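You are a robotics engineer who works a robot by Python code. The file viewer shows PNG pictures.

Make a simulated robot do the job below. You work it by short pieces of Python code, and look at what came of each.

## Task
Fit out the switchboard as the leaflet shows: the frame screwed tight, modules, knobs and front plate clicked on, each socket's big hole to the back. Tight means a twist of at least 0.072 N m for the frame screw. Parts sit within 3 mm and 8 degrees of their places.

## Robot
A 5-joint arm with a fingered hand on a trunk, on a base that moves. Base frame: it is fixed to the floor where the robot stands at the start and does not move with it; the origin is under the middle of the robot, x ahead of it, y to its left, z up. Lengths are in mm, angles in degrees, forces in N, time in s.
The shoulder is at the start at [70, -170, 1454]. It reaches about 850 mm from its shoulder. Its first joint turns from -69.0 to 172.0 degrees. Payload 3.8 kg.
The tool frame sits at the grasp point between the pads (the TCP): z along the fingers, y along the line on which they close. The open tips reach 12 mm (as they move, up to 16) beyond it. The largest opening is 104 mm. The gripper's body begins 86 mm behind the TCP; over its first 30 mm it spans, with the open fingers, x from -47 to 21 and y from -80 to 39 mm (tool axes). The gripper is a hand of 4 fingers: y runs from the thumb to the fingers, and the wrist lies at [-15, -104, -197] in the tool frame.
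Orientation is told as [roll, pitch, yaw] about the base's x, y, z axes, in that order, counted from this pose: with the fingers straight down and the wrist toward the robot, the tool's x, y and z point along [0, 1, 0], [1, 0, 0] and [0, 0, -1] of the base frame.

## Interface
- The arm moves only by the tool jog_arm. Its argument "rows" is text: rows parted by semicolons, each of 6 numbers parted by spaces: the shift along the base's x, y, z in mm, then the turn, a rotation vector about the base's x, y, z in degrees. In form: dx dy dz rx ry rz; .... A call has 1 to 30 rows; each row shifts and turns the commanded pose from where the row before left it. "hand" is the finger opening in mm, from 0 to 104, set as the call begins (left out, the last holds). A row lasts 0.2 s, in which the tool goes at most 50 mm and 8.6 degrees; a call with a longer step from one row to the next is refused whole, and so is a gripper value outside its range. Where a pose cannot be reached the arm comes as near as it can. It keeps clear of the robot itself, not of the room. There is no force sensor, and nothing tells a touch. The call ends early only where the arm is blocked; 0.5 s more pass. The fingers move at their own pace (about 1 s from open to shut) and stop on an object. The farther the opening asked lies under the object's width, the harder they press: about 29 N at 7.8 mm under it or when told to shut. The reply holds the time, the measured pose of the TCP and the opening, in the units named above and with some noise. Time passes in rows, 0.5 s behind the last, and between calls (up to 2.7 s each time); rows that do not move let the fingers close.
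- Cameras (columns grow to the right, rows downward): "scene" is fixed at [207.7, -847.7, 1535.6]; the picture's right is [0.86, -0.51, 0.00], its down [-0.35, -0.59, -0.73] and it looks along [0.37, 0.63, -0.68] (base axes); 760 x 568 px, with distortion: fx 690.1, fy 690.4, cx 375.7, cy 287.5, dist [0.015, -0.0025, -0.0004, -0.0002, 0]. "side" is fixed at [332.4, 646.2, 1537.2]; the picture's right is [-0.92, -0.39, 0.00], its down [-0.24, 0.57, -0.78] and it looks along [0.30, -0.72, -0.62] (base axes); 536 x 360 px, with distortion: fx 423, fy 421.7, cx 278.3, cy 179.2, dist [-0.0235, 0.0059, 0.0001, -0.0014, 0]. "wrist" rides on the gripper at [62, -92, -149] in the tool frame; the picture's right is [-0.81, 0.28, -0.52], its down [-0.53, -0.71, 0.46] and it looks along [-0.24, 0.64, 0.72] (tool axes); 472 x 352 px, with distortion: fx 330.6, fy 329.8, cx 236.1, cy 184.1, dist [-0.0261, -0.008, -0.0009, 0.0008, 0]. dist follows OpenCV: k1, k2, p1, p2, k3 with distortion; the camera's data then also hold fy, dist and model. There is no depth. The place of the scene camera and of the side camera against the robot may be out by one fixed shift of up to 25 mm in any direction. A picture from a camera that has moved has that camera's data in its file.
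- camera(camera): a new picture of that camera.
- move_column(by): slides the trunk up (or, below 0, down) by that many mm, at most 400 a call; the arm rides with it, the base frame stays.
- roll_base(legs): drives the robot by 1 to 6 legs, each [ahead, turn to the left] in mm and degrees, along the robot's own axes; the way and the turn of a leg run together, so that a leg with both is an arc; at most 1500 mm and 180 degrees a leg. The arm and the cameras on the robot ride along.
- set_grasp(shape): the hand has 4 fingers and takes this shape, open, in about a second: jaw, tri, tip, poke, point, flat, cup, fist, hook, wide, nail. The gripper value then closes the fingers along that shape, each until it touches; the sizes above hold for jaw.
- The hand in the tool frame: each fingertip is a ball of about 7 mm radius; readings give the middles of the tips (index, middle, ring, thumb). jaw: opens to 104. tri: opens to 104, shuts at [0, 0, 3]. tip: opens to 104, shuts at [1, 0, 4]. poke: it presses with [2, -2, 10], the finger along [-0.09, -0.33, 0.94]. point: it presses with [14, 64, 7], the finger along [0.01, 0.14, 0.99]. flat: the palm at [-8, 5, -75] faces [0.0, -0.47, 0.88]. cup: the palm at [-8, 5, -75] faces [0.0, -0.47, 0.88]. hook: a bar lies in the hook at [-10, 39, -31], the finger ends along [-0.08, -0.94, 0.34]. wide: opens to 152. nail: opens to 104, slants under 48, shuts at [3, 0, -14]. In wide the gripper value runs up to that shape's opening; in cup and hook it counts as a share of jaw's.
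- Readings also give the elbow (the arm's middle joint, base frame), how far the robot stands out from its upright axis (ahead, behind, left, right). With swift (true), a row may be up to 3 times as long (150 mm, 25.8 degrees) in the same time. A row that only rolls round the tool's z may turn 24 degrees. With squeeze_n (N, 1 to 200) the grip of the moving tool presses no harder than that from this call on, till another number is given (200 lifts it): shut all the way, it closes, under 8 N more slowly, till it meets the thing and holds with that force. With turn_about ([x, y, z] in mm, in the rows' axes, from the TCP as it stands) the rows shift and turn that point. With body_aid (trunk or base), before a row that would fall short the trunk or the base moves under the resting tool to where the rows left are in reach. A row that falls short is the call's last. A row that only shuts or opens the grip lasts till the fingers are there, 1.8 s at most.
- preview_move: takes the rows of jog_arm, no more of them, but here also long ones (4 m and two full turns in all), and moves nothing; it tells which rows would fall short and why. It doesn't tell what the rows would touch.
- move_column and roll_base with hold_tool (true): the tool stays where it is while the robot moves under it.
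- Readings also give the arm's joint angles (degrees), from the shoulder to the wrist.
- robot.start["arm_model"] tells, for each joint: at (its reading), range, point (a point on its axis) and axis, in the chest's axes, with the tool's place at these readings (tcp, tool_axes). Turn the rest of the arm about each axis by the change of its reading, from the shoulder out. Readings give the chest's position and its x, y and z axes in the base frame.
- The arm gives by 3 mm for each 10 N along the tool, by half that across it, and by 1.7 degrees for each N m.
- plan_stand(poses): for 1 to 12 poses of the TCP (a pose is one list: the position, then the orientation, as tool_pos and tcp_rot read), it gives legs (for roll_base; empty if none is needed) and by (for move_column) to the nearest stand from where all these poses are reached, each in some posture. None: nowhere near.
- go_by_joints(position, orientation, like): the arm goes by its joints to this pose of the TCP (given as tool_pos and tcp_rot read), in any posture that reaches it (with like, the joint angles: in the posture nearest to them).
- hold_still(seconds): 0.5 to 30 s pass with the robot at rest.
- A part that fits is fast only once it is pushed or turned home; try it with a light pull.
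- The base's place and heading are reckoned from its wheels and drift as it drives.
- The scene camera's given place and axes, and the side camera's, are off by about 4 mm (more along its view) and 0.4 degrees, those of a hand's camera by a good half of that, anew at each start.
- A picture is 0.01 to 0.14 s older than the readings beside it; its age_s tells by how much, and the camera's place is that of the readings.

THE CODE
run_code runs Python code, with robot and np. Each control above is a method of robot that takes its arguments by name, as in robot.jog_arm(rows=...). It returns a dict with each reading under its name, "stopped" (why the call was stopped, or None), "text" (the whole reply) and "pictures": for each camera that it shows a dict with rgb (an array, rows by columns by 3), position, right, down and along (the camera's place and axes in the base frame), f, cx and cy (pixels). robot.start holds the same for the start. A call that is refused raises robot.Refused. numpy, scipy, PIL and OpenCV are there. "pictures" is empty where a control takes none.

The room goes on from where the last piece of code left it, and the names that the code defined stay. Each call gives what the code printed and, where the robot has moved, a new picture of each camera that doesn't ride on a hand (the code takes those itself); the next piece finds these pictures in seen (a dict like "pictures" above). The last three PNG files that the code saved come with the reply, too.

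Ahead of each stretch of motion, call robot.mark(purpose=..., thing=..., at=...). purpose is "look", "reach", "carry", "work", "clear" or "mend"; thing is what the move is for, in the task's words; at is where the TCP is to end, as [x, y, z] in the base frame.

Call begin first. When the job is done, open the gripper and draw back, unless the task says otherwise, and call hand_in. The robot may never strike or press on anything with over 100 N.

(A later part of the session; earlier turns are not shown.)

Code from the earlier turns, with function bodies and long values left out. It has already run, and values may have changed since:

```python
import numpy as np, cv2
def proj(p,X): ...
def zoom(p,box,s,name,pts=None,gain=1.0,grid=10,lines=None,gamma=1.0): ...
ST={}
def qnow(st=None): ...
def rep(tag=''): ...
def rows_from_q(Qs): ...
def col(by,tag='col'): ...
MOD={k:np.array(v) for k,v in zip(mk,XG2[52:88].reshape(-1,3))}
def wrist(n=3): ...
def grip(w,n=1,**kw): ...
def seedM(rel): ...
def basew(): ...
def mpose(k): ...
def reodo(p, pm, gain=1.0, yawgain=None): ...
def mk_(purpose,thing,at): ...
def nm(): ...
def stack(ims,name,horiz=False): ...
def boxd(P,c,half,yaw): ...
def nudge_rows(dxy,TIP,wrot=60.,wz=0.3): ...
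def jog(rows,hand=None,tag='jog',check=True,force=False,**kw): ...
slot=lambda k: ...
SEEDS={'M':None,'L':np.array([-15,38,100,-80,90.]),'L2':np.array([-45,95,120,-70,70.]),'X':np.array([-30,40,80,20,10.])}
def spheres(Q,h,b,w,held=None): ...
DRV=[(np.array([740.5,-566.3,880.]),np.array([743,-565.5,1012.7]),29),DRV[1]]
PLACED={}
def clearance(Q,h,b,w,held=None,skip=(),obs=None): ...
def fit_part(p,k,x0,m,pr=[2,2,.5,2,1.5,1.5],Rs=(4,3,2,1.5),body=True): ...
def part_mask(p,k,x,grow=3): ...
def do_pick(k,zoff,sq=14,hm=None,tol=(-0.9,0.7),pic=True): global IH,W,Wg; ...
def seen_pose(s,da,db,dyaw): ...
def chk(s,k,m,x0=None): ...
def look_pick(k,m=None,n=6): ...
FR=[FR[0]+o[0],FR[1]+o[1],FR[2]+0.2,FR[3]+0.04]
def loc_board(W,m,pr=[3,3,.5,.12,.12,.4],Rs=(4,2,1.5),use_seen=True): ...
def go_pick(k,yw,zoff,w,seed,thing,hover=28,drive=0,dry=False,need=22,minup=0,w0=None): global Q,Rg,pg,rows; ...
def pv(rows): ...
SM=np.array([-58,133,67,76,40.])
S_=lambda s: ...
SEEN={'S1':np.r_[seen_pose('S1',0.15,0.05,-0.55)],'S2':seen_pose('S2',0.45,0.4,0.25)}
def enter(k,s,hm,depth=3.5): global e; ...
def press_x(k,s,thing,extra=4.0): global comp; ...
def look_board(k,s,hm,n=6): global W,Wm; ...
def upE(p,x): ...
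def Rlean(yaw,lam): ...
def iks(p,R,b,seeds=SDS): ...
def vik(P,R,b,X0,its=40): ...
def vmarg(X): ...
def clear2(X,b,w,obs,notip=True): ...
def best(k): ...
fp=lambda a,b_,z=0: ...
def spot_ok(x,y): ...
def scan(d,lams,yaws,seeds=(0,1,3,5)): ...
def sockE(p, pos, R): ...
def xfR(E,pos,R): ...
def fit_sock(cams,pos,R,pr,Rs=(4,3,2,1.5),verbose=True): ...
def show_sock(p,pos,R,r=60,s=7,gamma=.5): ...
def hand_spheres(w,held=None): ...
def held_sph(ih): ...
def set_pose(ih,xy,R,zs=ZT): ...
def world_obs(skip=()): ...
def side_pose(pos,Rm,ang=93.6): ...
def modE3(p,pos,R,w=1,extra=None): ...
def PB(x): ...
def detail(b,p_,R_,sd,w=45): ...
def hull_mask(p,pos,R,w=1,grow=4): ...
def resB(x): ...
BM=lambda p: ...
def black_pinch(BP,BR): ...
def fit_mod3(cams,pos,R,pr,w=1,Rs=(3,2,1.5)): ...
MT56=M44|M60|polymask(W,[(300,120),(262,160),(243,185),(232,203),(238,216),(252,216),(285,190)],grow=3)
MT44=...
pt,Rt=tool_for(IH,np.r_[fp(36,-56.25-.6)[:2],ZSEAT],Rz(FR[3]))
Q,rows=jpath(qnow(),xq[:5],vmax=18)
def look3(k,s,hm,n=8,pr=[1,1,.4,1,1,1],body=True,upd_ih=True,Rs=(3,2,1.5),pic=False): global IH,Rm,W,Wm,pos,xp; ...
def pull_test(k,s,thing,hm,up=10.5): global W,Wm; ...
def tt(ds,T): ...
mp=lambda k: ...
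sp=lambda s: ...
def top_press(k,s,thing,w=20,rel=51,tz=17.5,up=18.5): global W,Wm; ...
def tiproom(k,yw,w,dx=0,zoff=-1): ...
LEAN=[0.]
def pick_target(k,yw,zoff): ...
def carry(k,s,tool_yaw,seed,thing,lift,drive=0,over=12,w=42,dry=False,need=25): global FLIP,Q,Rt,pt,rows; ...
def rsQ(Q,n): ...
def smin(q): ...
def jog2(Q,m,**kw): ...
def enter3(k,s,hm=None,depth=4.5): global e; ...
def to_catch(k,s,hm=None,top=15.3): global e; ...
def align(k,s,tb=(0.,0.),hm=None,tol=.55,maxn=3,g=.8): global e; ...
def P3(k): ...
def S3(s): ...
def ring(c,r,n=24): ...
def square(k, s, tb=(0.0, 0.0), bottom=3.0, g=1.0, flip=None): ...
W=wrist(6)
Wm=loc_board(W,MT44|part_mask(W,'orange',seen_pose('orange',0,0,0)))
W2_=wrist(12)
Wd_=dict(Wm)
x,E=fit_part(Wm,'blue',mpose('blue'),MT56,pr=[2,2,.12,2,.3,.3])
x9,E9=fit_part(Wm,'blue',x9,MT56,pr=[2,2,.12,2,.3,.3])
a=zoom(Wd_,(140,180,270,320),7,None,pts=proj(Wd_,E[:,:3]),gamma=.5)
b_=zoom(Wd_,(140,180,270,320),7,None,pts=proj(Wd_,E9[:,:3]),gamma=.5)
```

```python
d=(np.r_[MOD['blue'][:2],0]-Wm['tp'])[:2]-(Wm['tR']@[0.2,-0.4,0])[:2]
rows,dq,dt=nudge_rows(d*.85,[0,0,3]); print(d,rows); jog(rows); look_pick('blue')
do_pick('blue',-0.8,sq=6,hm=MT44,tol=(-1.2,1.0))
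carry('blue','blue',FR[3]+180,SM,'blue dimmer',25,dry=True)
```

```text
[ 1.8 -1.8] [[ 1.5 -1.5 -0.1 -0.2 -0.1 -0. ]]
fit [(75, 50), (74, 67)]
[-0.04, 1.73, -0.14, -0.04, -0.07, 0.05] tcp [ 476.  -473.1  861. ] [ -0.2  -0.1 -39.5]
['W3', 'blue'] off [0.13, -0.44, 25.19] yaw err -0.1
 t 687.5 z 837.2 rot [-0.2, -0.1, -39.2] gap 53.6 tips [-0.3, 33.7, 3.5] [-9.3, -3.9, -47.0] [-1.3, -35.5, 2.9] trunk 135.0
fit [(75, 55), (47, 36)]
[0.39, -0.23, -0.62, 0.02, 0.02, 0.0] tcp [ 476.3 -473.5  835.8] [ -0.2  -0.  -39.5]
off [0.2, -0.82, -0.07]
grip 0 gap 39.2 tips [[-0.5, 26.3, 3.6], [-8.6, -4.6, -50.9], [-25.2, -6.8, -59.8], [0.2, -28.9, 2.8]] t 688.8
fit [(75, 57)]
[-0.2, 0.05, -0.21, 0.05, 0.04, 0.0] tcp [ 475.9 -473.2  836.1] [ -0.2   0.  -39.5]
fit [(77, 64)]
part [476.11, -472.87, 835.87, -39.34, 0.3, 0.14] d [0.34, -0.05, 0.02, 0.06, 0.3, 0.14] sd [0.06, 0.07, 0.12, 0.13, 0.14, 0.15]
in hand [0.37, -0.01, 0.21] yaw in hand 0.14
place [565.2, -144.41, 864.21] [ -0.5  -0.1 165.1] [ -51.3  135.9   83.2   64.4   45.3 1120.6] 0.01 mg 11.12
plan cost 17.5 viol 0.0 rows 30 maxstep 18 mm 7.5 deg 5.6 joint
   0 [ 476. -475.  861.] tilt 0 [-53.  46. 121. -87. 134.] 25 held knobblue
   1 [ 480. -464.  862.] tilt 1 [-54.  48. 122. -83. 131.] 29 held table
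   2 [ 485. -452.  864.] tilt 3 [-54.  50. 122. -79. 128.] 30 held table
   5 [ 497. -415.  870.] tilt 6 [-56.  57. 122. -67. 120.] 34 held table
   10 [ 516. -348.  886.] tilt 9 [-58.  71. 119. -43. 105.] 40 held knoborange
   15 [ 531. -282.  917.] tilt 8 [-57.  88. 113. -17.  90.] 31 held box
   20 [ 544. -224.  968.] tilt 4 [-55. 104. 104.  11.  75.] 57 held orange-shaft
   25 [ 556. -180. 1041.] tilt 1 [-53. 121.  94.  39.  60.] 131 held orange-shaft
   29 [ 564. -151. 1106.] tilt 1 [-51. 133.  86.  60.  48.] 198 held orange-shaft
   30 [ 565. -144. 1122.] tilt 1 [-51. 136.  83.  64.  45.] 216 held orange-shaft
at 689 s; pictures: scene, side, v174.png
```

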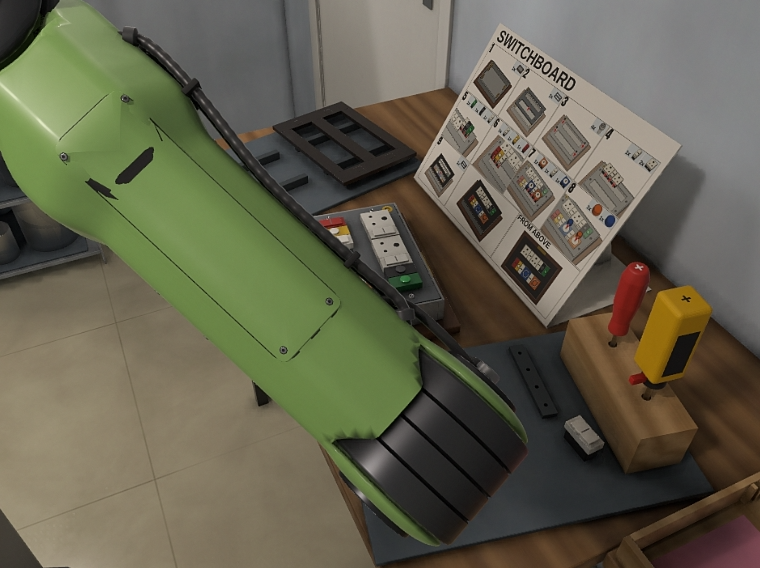

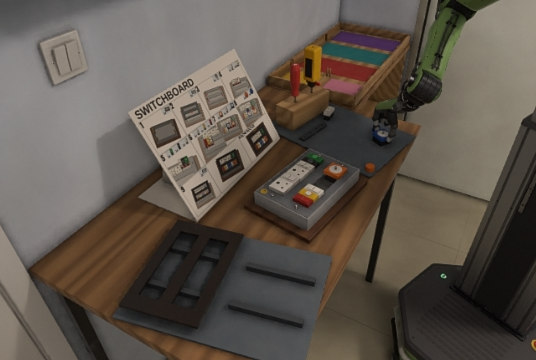

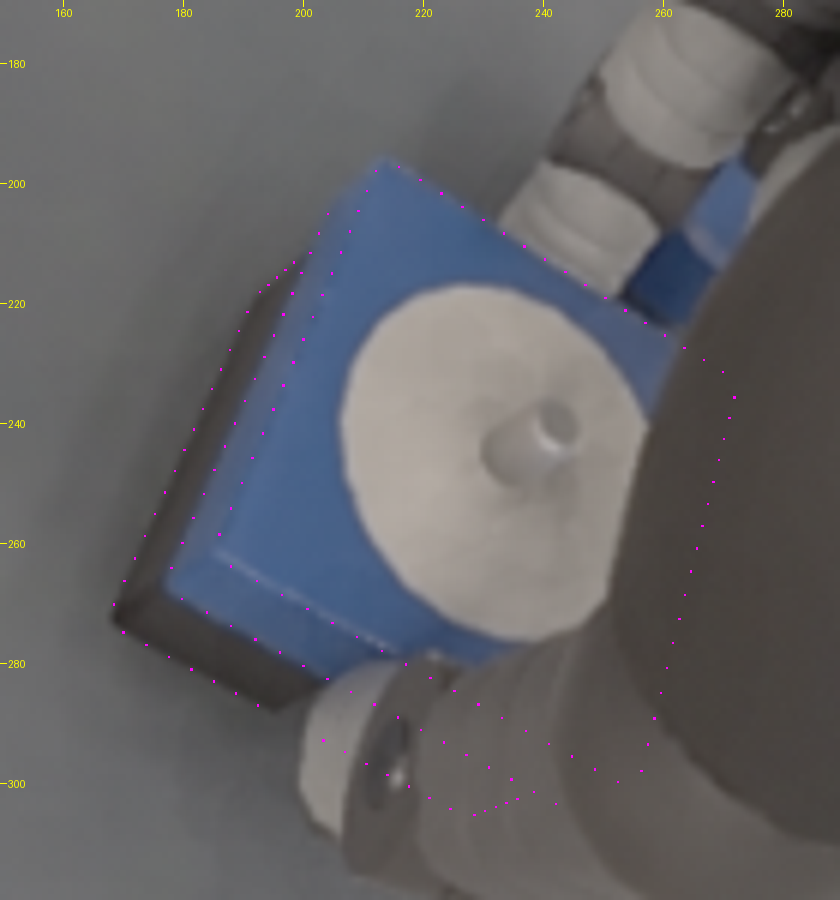

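```python
carry('blue','blue',FR[3]+180,SM,'blue dimmer',35,dry=True)
robot.mark(**mk_('carry','blue dimmer',pt))
col(35)
Qb=Q.copy(); Qb+= (qnow()-Qb[0])*np.linspace(1,0,len(Qb))[:,None]
print(pv(rows_from_q(Qb))[:200])
for m in (12,15,18,20,22): print(m, pv(rows_from_q(Qb[:m+1]))[:120])
```

```text
place [565.2, -144.41, 864.21] [ -0.5  -0.1 165.1] [ -51.3  135.9   83.2   64.4   45.3 1120.6] 0.01 mg 11.12
plan cost 17.5 viol 0.0 rows 30 maxstep 18 mm 7.5 deg 5.6 joint
   0 [ 476. -475.  871.] tilt 0 [-53.  46. 121. -87. 134.] 31 held knobblue
   1 [ 480. -464.  872.] tilt 1 [-54.  48. 122. -83. 131.] 37 held knobblue
   2 [ 485. -452.  874.] tilt 3 [-54.  50. 122. -79. 128.] 40 held table
   5 [ 497. -415.  880.] tilt 6 [-56.  57. 122. -67. 120.] 44 held table
   10 [ 516. -348.  896.] tilt 9 [-58.  71. 119. -43. 105.] 50 held knoborange
   15 [ 531. -282.  927.] tilt 8 [-57.  88. 113. -17.  90.] 41 held box
   20 [ 544. -224.  978.] tilt 4 [-55. 104. 104.  11.  75.] 67 held orange-shaft
   25 [ 556. -180. 1051.] tilt 1 [-53. 121.  94.  39.  60.] 141 held orange-shaft
   29 [ 564. -151. 1116.] tilt 1 [-51. 133.  86.  60.  48.] 208 held orange-shaft
   30 [ 565. -144. 1132.] tilt 1 [-51. 136.  83.  64.  45.] 225 held orange-shaft
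every row is in reach
12 every row is in reach
15 every row is in reach
18 every row is in reach
20 every row is in reach
22 every row is in reach
at 690 s; pictures: scene, side
```

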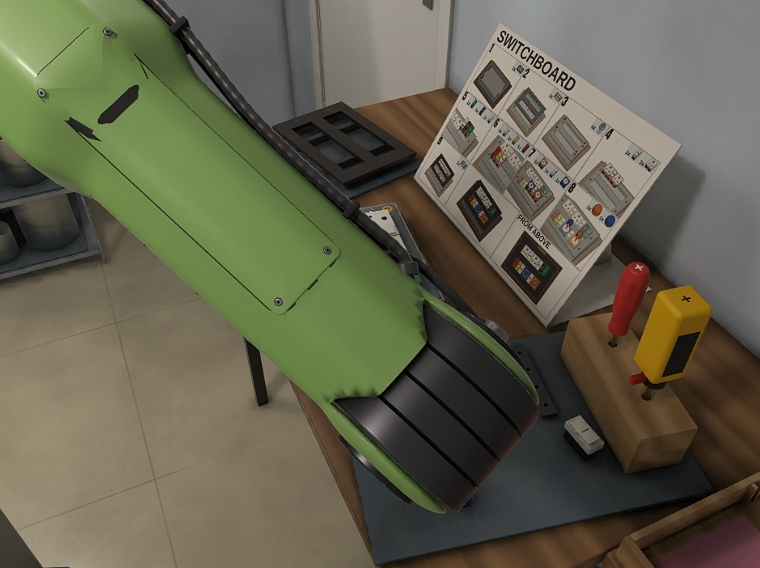

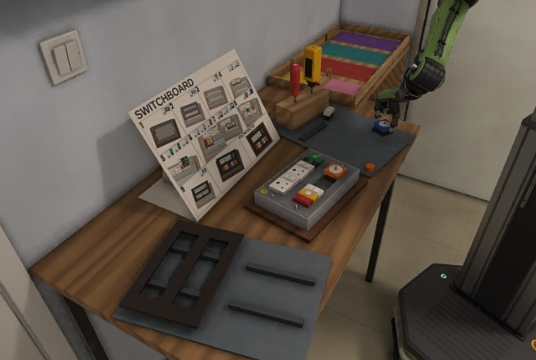

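```python
r=jog(rows_from_q(Qb)); rep()
if 'out of reach' in r['text']: print(r['text'][:700])
else:
    W_=wrist(2); d=pt[2]+18.6+14-W_['tp'][2]; print('tcp',W_['tp'],'down',d); assert np.linalg.norm((W_['tp']-pt)[:2])<10
    col(d); rep()
    e=look3('blue','blue',MT44,pr=[1.5,1.5,.7,2,2,2],Rs=(4,3,2,1.5),pic=True); print(ST['fingertips'])
```

```text
t 696.4 tcp [563.6, -142.5, 1131.5] [-0.4, -0.4, 165.6] gap 38.8 q [-51.  136.   83.1  64.9  45.5] h 1385.0 base [  40.9 -372.2   61.6] model err [ 0.7  0.1 -0.3] [-0.0, 0.13, 0.01] 
tcp [ 564.9 -143.4 1131.3] down -234.45051430607134
 t 699.5 tcp [563.8, -141.8, 897.4] [-0.5, 0.1, 165.5] gap 38.8 q [-51.4 136.1  83.3  64.1  45.3] h 1154.0 base [  42.2 -372.5   61.6] model err [-0.5  1.   0.6] [0.02, 0.01, -0.07] 
fit [(10, 5), (69, 69), (0, 0), (0, 0), (11, 11), (6, 6), (6, 6), (0, 0), (0, 0), (0, 0), (14, 14)]
[1.09, -0.73, 0.3, -0.12, 0.19, 0.15] tcp [ 566.5 -144.   897.2] [ -0.3   0.  165.3]
fit [(90, 73)]
d [-0.2, 0.03, -0.43, -0.57, -1.08, -0.25] sd [0.15, 0.13, 0.33, 0.15, 0.17, 0.12]
bottom in slot axes [1.53, 0.53, 14.01] top [0.85, 0.76, 43.3] yaw -0.06 lean toward a,b [-1.32, 0.45]
[[1.2, 26.0, 3.0], [-9.5, -2.6, -58.3], [-25.0, -4.0, -65.6], [0.2, -28.9, 2.8]]
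at 699 s; pictures: scene, side, v175.png
```

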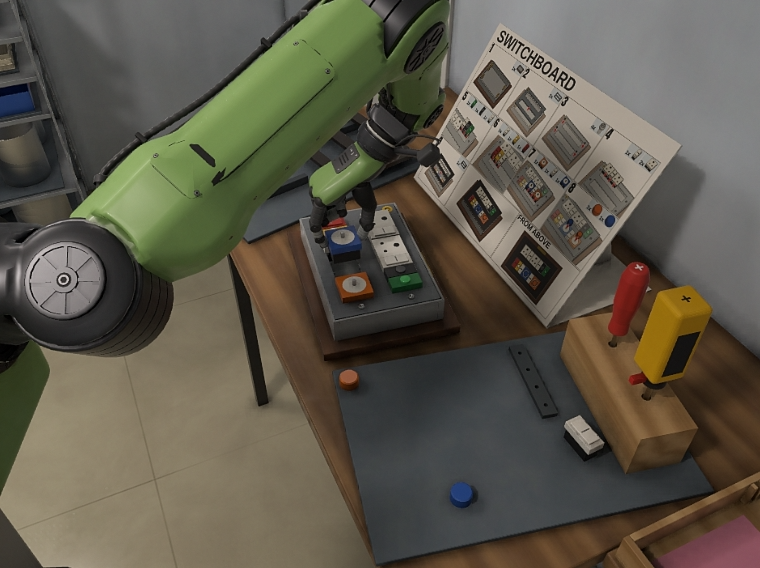

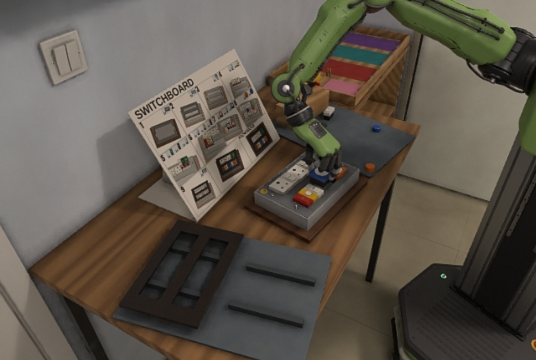

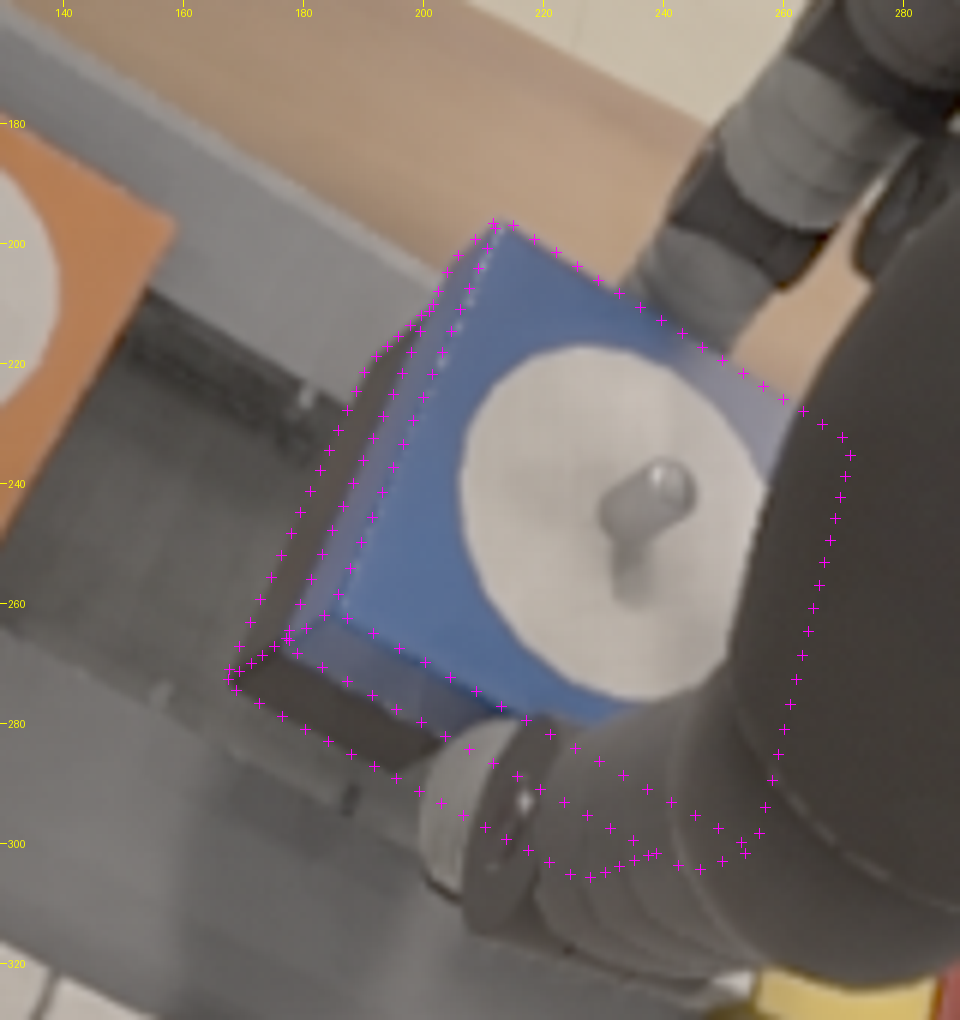

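```python
reodo(W,Wm,.6,.2)
robot.mark(**mk_('carry','blue dimmer',np.r_[slot('blue')[:2],FR[2]+16]))
ok=align('blue','blue',tb=(0.2,-0.1)); print(ok, ST['fingertips'])
if ok: ok=enter3('blue','blue'); print(ok)
```

```text
nudge [-1.16, -0.22, 0.0] [[-1.1, -0.2, -0.03, -0.06, 0.11, 0.07]] dz -0.03
fit [(10, 5), (72, 72), (0, 0), (0, 0), (10, 10), (6, 5), (6, 6), (0, 0), (0, 0), (0, 0), (14, 14)]
[0.15, -0.17, 0.06, -0.06, 0.19, 0.16] tcp [ 565.1 -144.6  886.4] [ -0.3  -0.1 165.4]
fit [(82, 67)]
d [0.04, -0.01, -0.09, -0.4, 0.03, -0.03] sd [0.1, 0.08, 0.22, 0.19, 0.15, 0.11]
bottom in slot axes [0.38, -0.66, 3.05] top [-0.28, -0.21, 32.34] yaw -0.0 lean toward a,b [-1.29, 0.89]
nudge [-0.02, 0.41, 0.0] [[-0.06, 0.41, 0.22, 0.01, -0.07, 0.04]] dz 0.22
fit [(10, 5), (71, 71), (0, 0), (0, 0), (10, 10), (6, 5), (6, 6), (0, 0), (0, 0), (0, 0), (14, 14)]
[-0.01, -0.25, -0.02, -0.05, 0.2, 0.13] tcp [ 565.2 -144.7  885.8] [ -0.3  -0.1 165.4]
fit [(82, 68)]
d [0.05, -0.01, -0.05, -0.27, 0.03, -0.01] sd [0.1, 0.08, 0.22, 0.19, 0.15, 0.11]
bottom in slot axes [0.5, -0.66, 2.57] top [-0.13, -0.27, 31.86] yaw -0.01 lean toward a,b [-1.24, 0.76]
True [[1.2, 26.0, 3.0], [-9.5, -2.6, -58.3], [-25.0, -4.0, -65.6], [0.2, -28.9, 2.8]]
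fit [(10, 5), (71, 71), (0, 0), (0, 0), (11, 11), (6, 5), (6, 6), (0, 0), (0, 0), (0, 0), (14, 14)]
[0.42, -0.2, 0.09, -0.06, 0.23, 0.15] tcp [ 565.4 -144.   879.3] [ -0.3  -0.1 165.3]
fit [(65, 55)]
d [0.24, -0.09, -0.05, -0.81, -0.16, 0.04] sd [0.27, 0.21, 0.5, 0.3, 0.32, 0.14]
bottom in slot axes [0.82, -0.15, -3.97] top [0.01, 0.47, 25.31] yaw 0.01 lean toward a,b [-1.59, 1.22]
compression 0.5249406766943139
True
at 702 s; pictures: scene, side, v176.png
```

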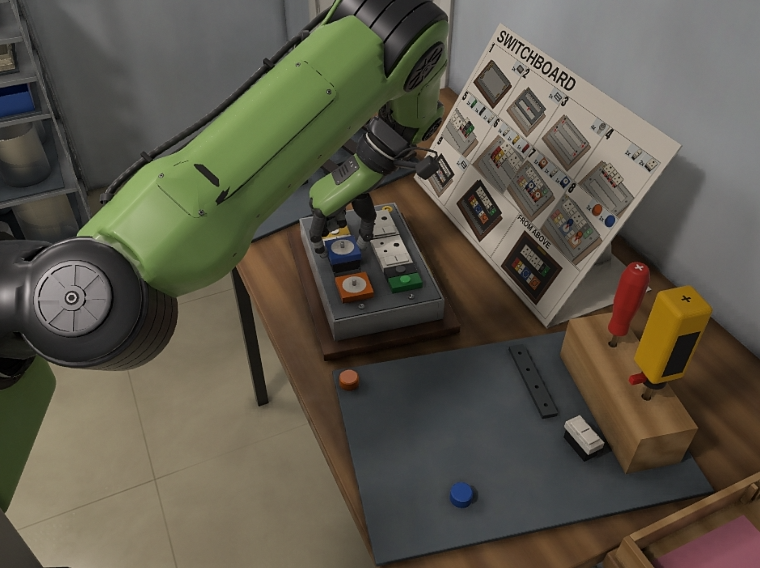

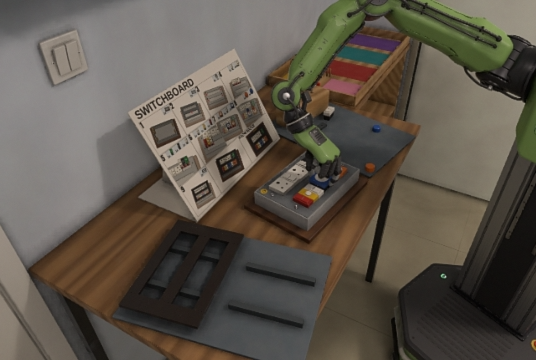

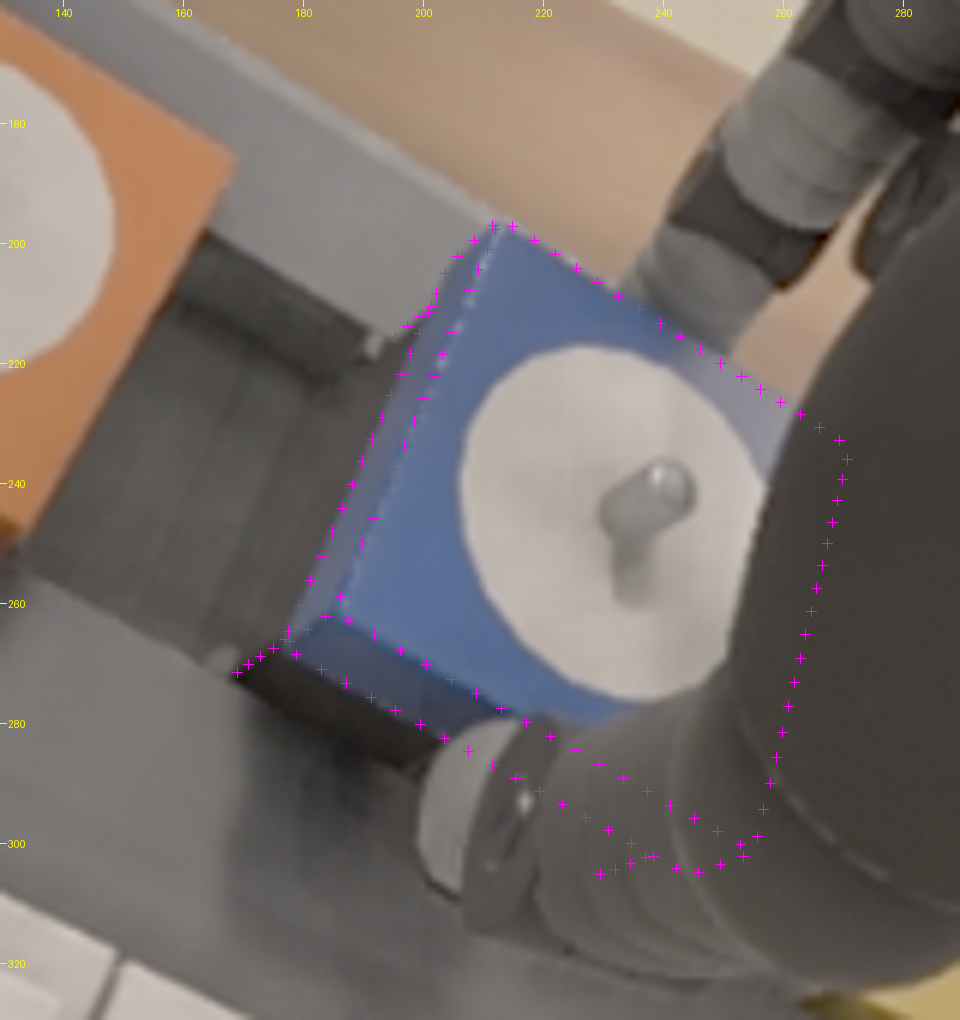

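```python
print(to_catch('blue','blue'))
```

```text
t 702.5 z 870.4 rot [-0.5, 0.0, 165.6] gap 38.8 tips [1.2, 26.0, 3.0] [-9.5, -2.6, -58.3] [0.2, -28.9, 2.8] trunk 363.0
fit [(10, 5), (76, 76), (0, 0), (0, 0), (11, 11), (6, 5), (6, 5), (0, 0), (0, 0), (0, 0), (14, 14)]
[0.2, -0.9, 0.55, -0.04, 0.24, 0.02] tcp [ 565.3 -143.9  870.6] [ -0.4  -0.1 165.3]
fit [(58, 55)]
d [0.24, -0.29, 0.7, -0.25, 0.05, 0.2] sd [0.28, 0.22, 0.56, 0.33, 0.37, 0.15]
bottom in slot axes [0.62, 0.0, -11.94] top [0.02, 0.34, 17.36] yaw 0.16 lean toward a,b [-1.18, 0.65]
compression 1.3191658853454555 tcp 17.294991919503673
17.364445010100486
at 702 s; pictures: scene, side, a.png
```

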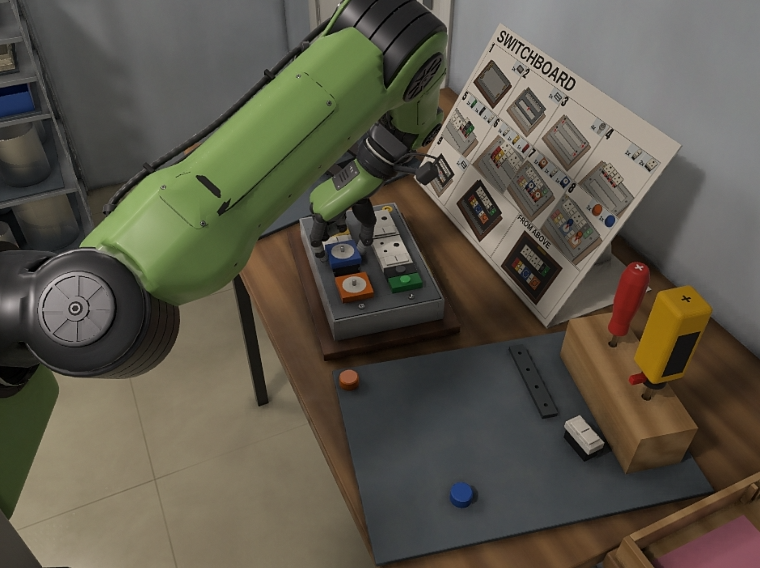

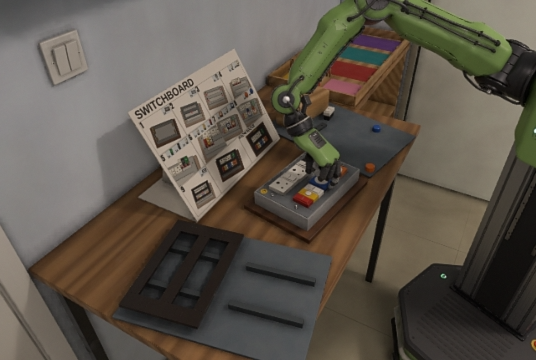

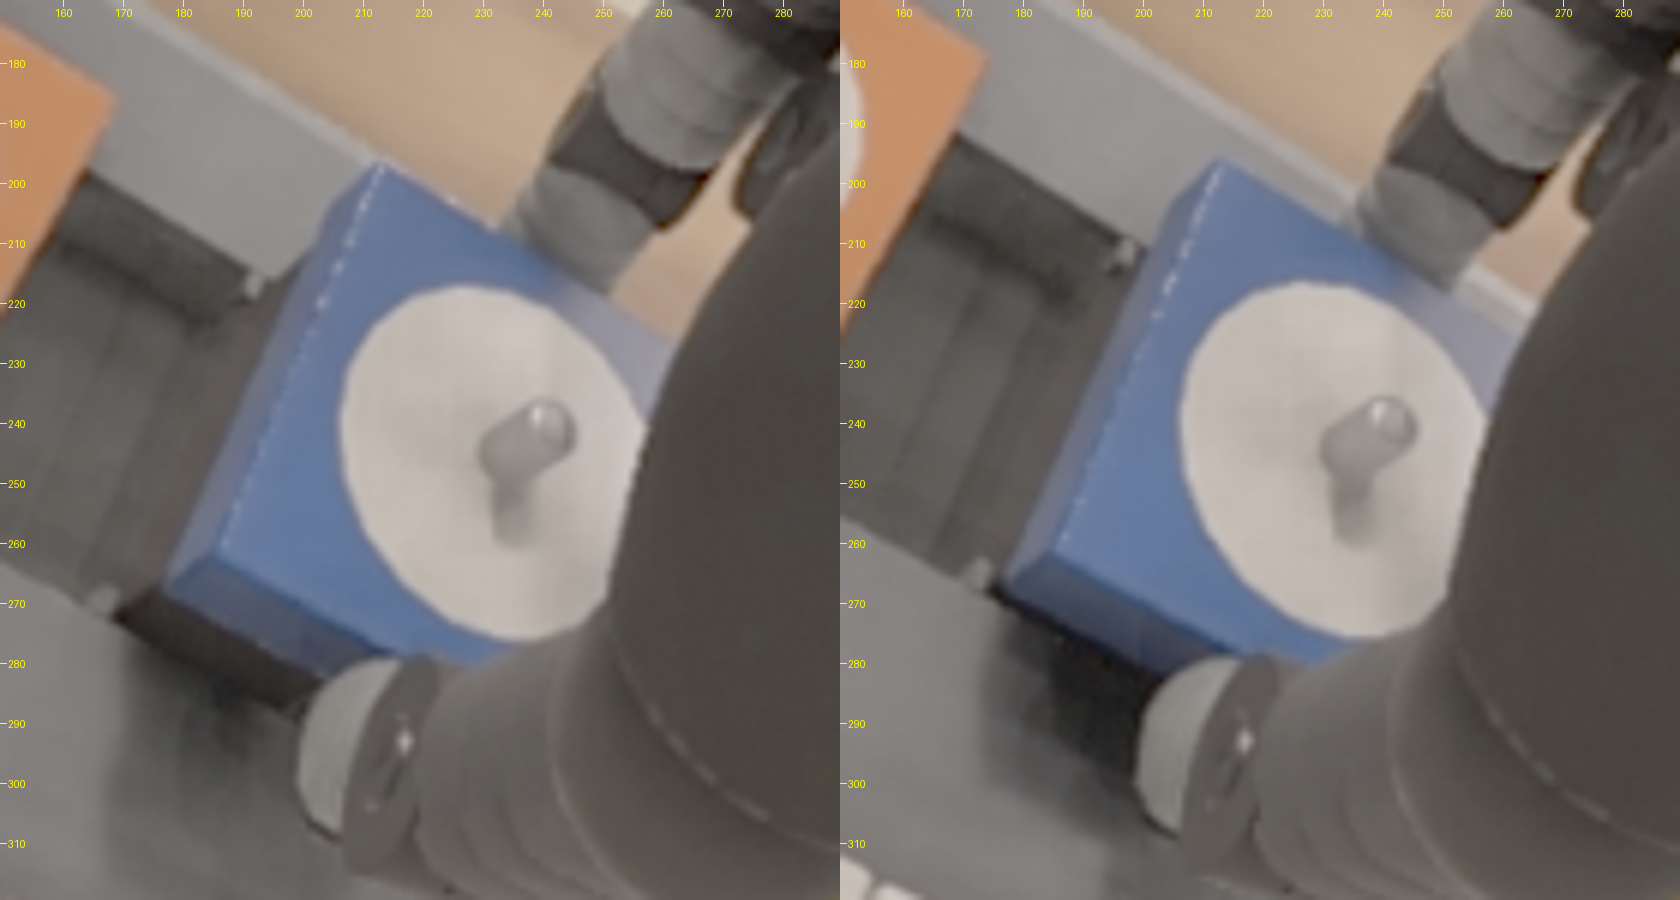

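```python
print(top_press('blue','blue','blue dimmer',w=21,tz=16.5,up=19))
```

```text
grip 51 gap 51.0 tips [[0.2, 32.3, 4.2], [-9.0, -4.7, -47.4], [-25.9, -6.7, -56.3], [-0.1, -34.7, 2.9]] t 703.8
grip 21 gap 21.3 tips [[1.2, 16.5, 5.2], [-9.1, -3.7, -45.9], [-24.7, -7.4, -55.4], [0.0, -18.0, 3.2]] t 706.0
press t 706.9 z 875.7 rot [-0.6, 0.6, 165.4] gap 21.5 tips [2.0, 9.3, 2.0] [-8.7, -3.6, -49.1] [2.5, -15.8, 1.8] trunk 362.0
tcp 22.634793183215947 compression 6.1347931832159475
22.634793183215947
at 707 s; pictures: scene, side, b.png
```

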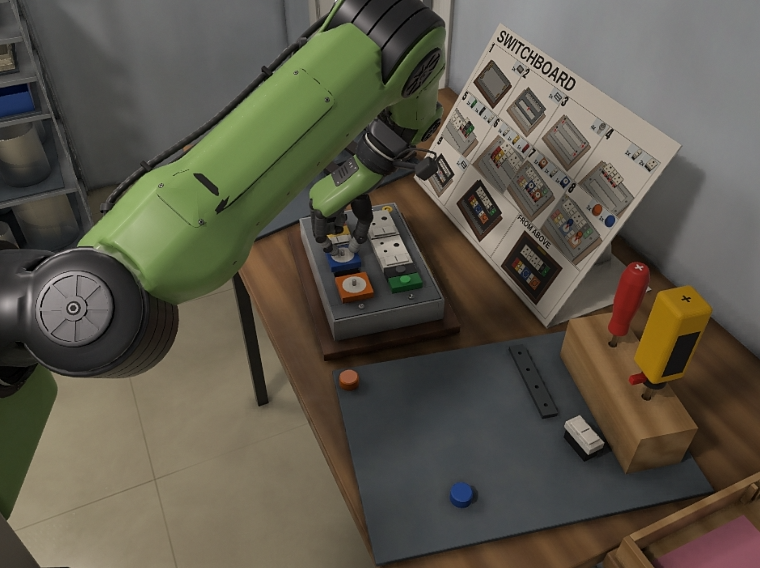

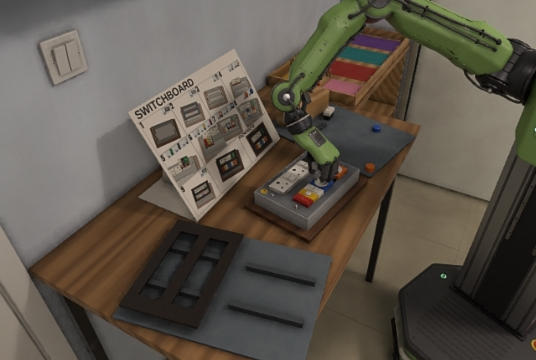

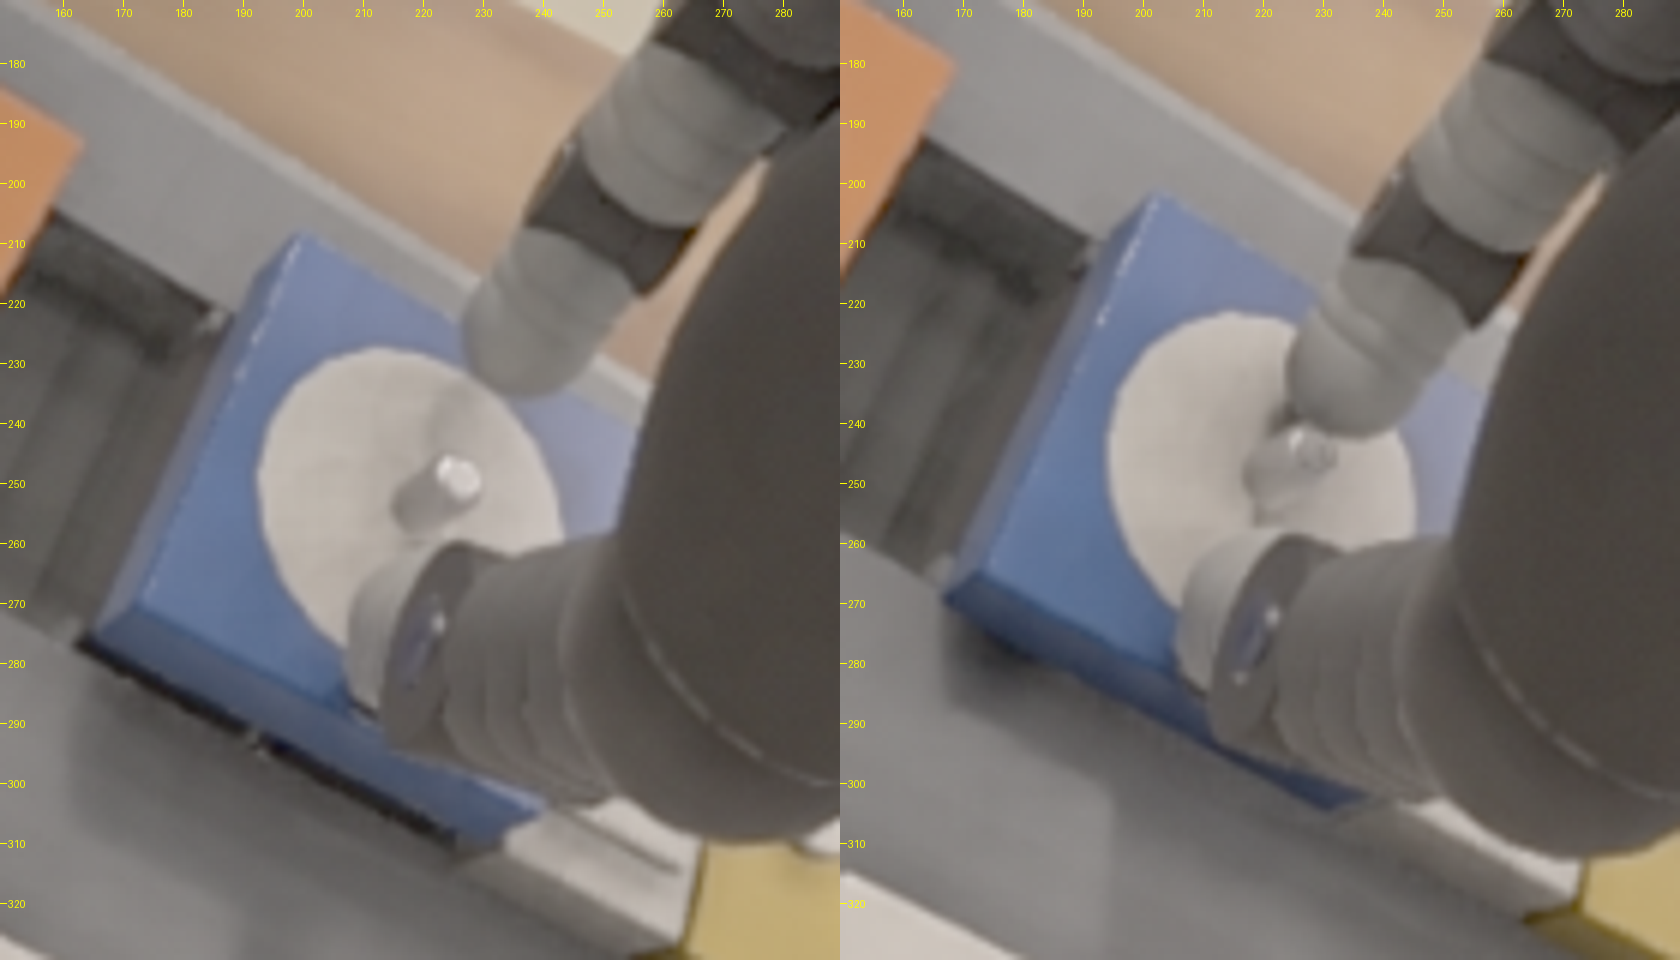

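```python
pull_test('blue','blue','blue dimmer',MT44)
W=wrist(8); Wm=loc_board(W,MT44|part_mask(W,'blue',seen_pose('blue',0,0,0)))
x2=chk('blue','blue',MT44); x3=chk('orange','orange',MT44)
```

```text
grip 51 gap 50.4 tips [[0.2, 33.4, 4.4], [-9.1, -4.2, -47.2], [-25.5, -6.2, -55.8], [-0.2, -33.8, 2.9]] t 708.8
grip 0 gap 35.8 tips [[0.2, 23.4, 4.1], [-7.9, -2.8, -51.1], [-25.2, -6.9, -57.6], [0.0, -26.3, 3.1]] t 710.9
pull t 711.8 z 870.7 rot [-0.4, 0.0, 165.5] gap 34.8 tips [0.2, 23.4, 4.1] [-8.3, -4.4, -51.8] [0.0, -26.3, 3.1] trunk 361.0
tcp from 13.731817708289782 to 16.717475803059756
fit [(10, 5), (77, 77), (0, 0), (0, 0), (11, 11), (6, 6), (6, 6), (0, 0), (1, 1), (0, 0), (14, 14)]
[0.52, -0.5, 0.8, -0.0, 0.2, 0.22] tcp [ 565.  -144.1  870.8] [ -0.3  -0.2 165.4]
fit [(45, 43)]
part [565.13, -144.07, 863.59, -14.65, -1.03, -1.08] d [0.02, 0.7, -0.41, 0.09, -1.03, -1.08] sd [0.46, 0.35, 0.9, 0.21, 0.36, 0.55]
bottom in slot axes [0.39, 0.15, -19.0] top [-0.16, 0.68, 10.29] yaw 0.09 lean toward a,b [-1.08, 1.03]
fit [(94, 83)]
part [547.99, -209.76, 864.09, -14.91, 0.18, -0.49] d [0.03, 0.19, 0.09, 0.13, 0.18, -0.49] sd [0.1, 0.04, 0.18, 0.13, 0.32, 0.17]
bottom in slot axes [0.23, 0.38, -18.51] top [-0.02, 0.29, 10.79] yaw -0.17 lean toward a,b [-0.49, -0.18]
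at 712 s; pictures: scene, side, a.png
```

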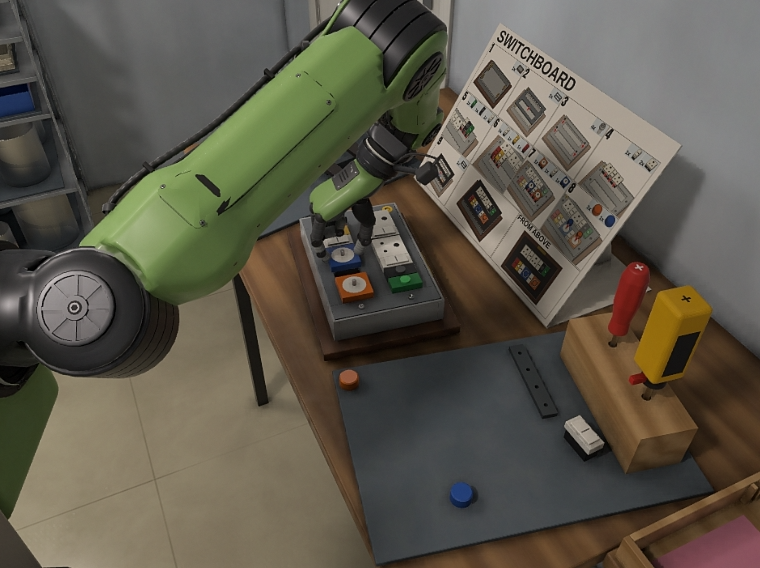

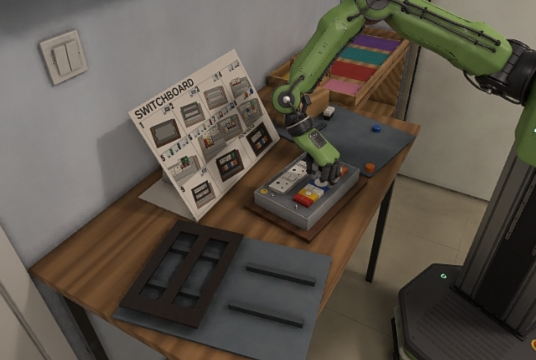

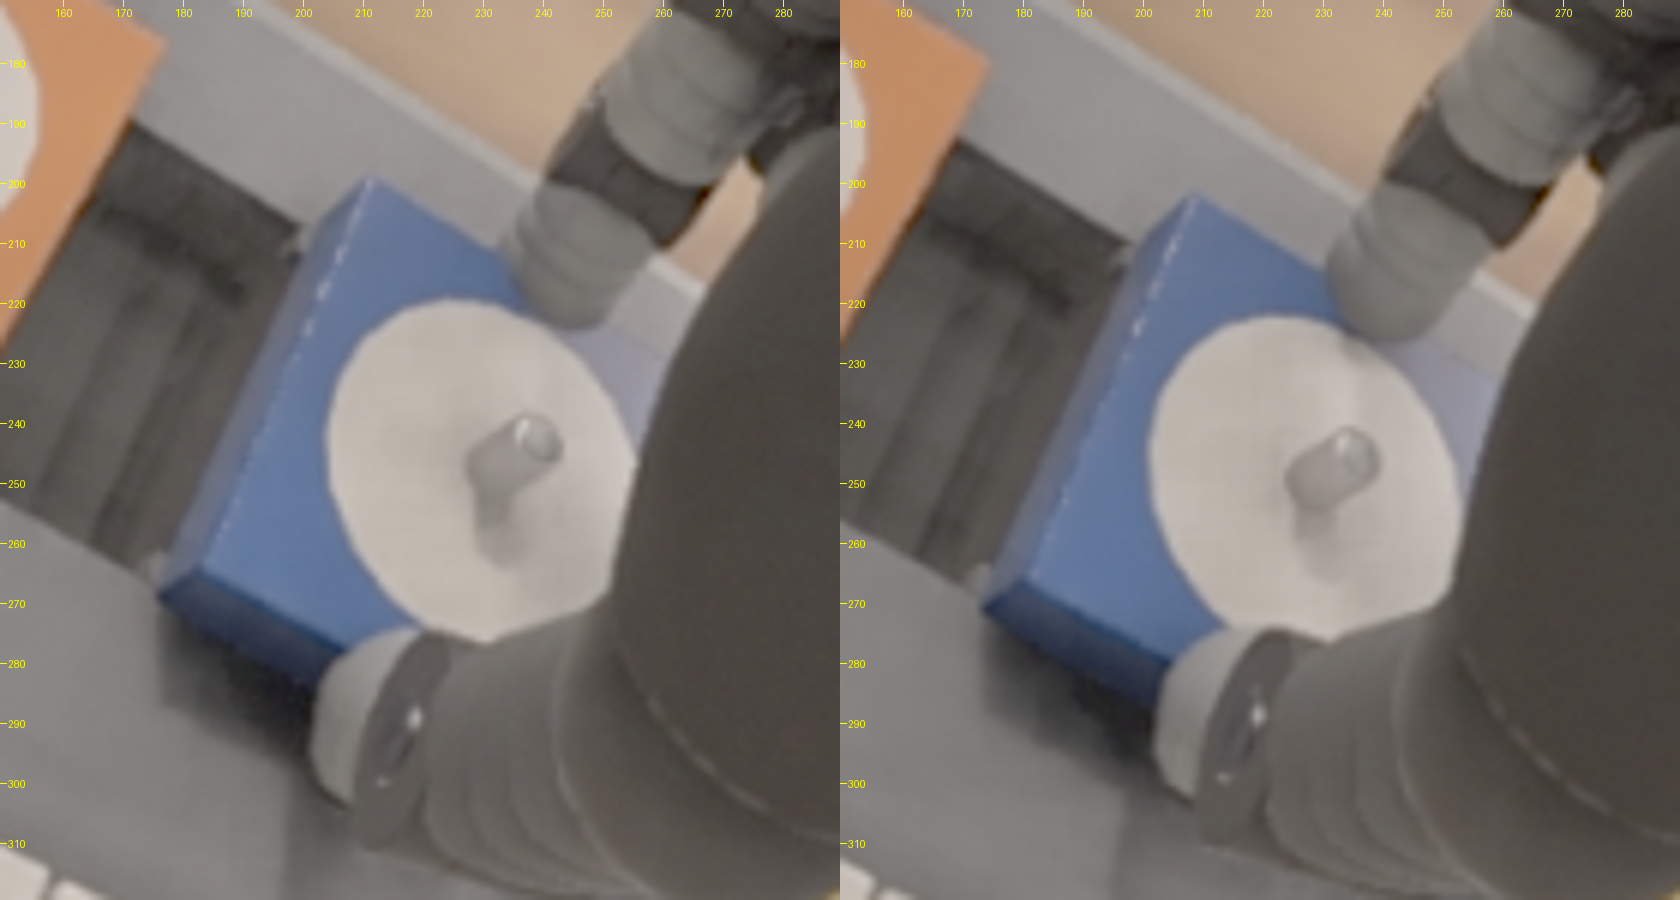

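```python
PLACED['blue']='blue'; SEEN['blue']=seen_pose('blue',0,0.3,0); SEEN['orange']=seen_pose('orange',0,0.2,-.2)
reodo(W,Wm,.6,.2)
obs=world_obs(('W3',))
print([(n,np.round(c,1),np.round(hf,1),round(y,1)) for n,c,hf,y in obs if 'block' in n or 'strip' in n or 'hold' in n]); print(DRV)
print(tiproom('W3',86.4,55),tiproom('W3',86.4,52))
for lam in (0,-4,-8,4,8):
    R_=Rlean(86.4,lam); p_=P3('W3')+[0,0,-1]
    X=detail(basew(),p_,R_,seedM(25),55)
    c=clearance(X[None,:5],X[5],basew(),55,skip=('W3',)); P,r,N=spheres(X[None,:5],X[5],basew(),55)
    o=[]
    for (a,c2,rr),n in zip(DRV,('driver','reddriver')):
        t=np.clip((P-a)@(c2-a)/((c2-a)@(c2-a)),0,1); D=(np.linalg.norm(P-a-t[...,None]*(c2-a),axis=-1)-rr-r)[0]; j=D.argmin(); o.append((n,round(D[j]),N[j]))
    blk=[o_ for o_ in obs if 'block' in o_[0]][0]; D=(boxd(P,*blk[1:])-r)[0]; j=D.argmin(); o.append(('block',round(D[j]),N[j]))
    print(lam,c,o)
```

```text
[('block', array([ 753., -526.,  842.]), array([88. , 40. , 35.5]), 72.0), ('strip', array([ 687.5, -441.5,  811. ]), array([10, 61,  5]), -17.8)]
[(array([ 740.5, -566.3,  880. ]), array([ 743. , -565.5, 1012.7]), 29), (array([ 765.9, -485.9,  877.4]), array([ 768.7, -484. ,  994.6]), 15)]
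(4.1, 'block') (4.5, 'block')
[  42. -370.   61.] [ -60.   75.   49.   56.   54. 1300.] 0.0 m6 ['upper 243 driver', 'fore 24 driver', 'wrist -4 driver', 'cam 88 driver'] [[0.03, 0.1, -0.19, 0.18, 0.11, -0.98], [0.01, 0.04, 0.18, -0.18, 0.05, 0.28]]
0 (array([-5.8]), [('hand', 'driver')]) [('driver', -6, 'hand'), ('reddriver', 40, 'hand'), ('block', 3, 'ring')]
[  42. -370.   61.] [ -58.   72.   51.   51.   49. 1316.] 0.0 m8 ['upper 255 driver', 'fore 32 driver', 'wrist 4 driver', 'cam 97 driver'] [[0.02, 0.11, -0.17, 0.16, 0.11, -0.91], [0.01, 0.04, 0.18, -0.18, 0.04, 0.23]]
-4 (array([1.6]), [('hand', 'driver')]) [('driver', 2, 'hand'), ('reddriver', 45, 'hand'), ('block', 6, 'thumb')]
[  42. -370.   61.] [ -56.   70.   53.   47.   45. 1332.] 0.0 m10 ['upper 266 driver', 'fore 40 driver', 'wrist 12 driver', 'cam 106 driver'] [[0.02, 0.11, -0.15, 0.15, 0.11, -0.87], [0.01, 0.04, 0.18, -0.18, 0.04, 0.19]]
-8 (array([8.2]), [('thumb', 'block')]) [('driver', 9, 'hand'), ('reddriver', 50, 'ring'), ('block', 8, 'thumb')]
[  42. -370.   61.] [ -61.   77.   47.   61.   58. 1282.] 0.0 m5 ['upper 230 driver', 'fore 17 driver', 'wrist -11 driver', 'cam 79 driver'] [[0.03, 0.1, -0.21, 0.2, 0.11, -1.06], [0.02, 0.04, 0.18, -0.18, 0.05, 0.33]]
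4 (array([-13.]), [('hand', 'driver')]) [('driver', -13, 'hand'), ('reddriver', 35, 'hand'), ('block', 0, 'ring')]
[  42. -370.   61.] [ -62.   79.   44.   67.   62. 1262.] 0.0 m4 ['upper 217 driver', 'fore 12 driver', 'wrist -17 driver', 'cam 70 driver'] [[0.04, 0.1, -0.23, 0.22, 0.11, -1.17], [0.02, 0.04, 0.19, -0.19, 0.05, 0.39]]
8 (array([-20.2]), [('hand', 'driver')]) [('driver', -20, 'hand'), ('reddriver', 30, 'hand'), ('block', -4, 'ring')]
at 712 s; pictures: none, as the robot has not moved
```

```python
LEAN[0]=-10
go_pick('W3',86.4,-1.0,54,seedM(25),'white switch',minup=40,dry=True)
for lam in (-10,): detail(basew(),S3('Wd'),Rlean(FR[3]+180,lam),SM,45)
c=clearance(np.tile(Q[-1],(5,1)),np.linspace(1339+28,1339,5),basew(),54,skip=('W3',)); print(c)
print(hand_spheres(54))
```

```text
pick [ -55.5   68.3   53.2   44.8   42.2 1340. ] 0.01 mg 10.53
plan cost 11.9 viol 1.2 rows 17 maxstep 37 mm 6.0 deg 5.4 joint
   0 [ 564. -143. 1111.] tilt 0 [-51. 136.  84.  64.  45.] 221 tip blue-shaft
   1 [ 567. -156. 1097.] tilt 1 [-52. 133.  83.  63.  45.] 208 tip blue-shaft
   2 [ 570. -172. 1081.] tilt 3 [-54. 129.  83.  63.  45.] 193 tip blue-shaft
   4 [ 579. -215. 1045.] tilt 7 [-56. 120.  82.  62.  44.] 158 tip orange-shaft
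   8 [ 590. -327.  964.] tilt 11 [-61.  99.  77.  59.  41.] 99 fore reddriver
   12 [ 607. -452.  896.] tilt 5 [-64.  81.  68.  52.  40.] 21 fore driver
   16 [ 659. -539.  865.] tilt 8 [-58.  70.  56.  45.  42.] 18 tip W3
   17 [ 671. -549.  863.] tilt 10 [-55.  68.  53.  45.  42.] 13 tip block
[  42. -370.   61.] [ -56.  126.   91.   49.   31. 1201.] 0.0 m10 ['upper 293 driver', 'fore 137 black', 'wrist 73 orange-shaft', 'cam 111 green'] [[0.0, 0.0, -0.22, 0.22, 0.0, -0.45], [0.17, 0.12, 0.01, 0.09, 0.18, -1.35]]
(array([12.9, 11.4, 10. , 10. , 10. ]), [('tip', 'block'), ('thumb', 'block'), ('thumb', 'block'), ('thumb', 'block'), ('thumb', 'block')])
(array([[   8.8,   46. ,  -62. ,   12. ],
       [   8.9,   42.5,  -42. ,   12. ],
       [   9. ,   39. ,  -22. ,   12. ],
       [   9. ,   36. ,   -8. ,    8.5],
       [   9. ,   34. ,    3.5,    8.5],
       [ -12.8,   46. ,  -62. ,   12. ],
       [ -10.9,   42.5,  -42. ,   12. ],
       [  -9. ,   39. ,  -22. ,   12. ],
       [  -9. ,   36. ,   -8. ,    8.5],
       [  -9. ,   34. ,    3.5,    8.5],
       [   0. ,  -40.8,  -85. ,   17. ],
       [   0. ,  -39.5,  -67.3,   17. ],
       [   0. ,  -38.3,  -49.7,   17. ],
       [   0. ,  -37. ,  -32. ,   17. ],
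       [   0. ,  -36. ,  -12. ,    9. ],
       [   0. ,  -34. ,    2.5,    9. ],
       [ -25. ,   -5. ,  -58. ,   13. ],
       [ -26.5,   15. ,  -56.5,   13. ],
       [ -28. ,   35. ,  -55. ,   13. ],
       [ -12. ,  -40. , -115. ,   36. ],
       [ -12. ,  -18.3, -105. ,   36. ],
       [ -12. ,    3.3,  -95. ,   36. ],
       [ -12. ,   25. ,  -85. ,   36. ],
       [  62. ,  -92. , -149. ,   26. ],
       [  40. , -100. , -170. ,   26. ],
       [ -12. ,  -50. , -125. ,   45. ],
       [ -13.5,  -77. , -161. ,   45. ],
       [ -15. , -104. , -197. ,   45. ]]), ['fing', 'fing', 'fing', 'tip', 'tip', 'fing', 'fing', 'fing', 'tip', 'tip', 'thumb', 'thumb', 'thumb', 'thumb', 'tip', 'tip', 'ring', 'ring', 'ring', 'hand', 'hand', 'hand', 'hand', 'cam', 'cam', 'wrist', 'wrist', 'wrist'])
at 712 s; pictures: none, as the robot has not moved
```

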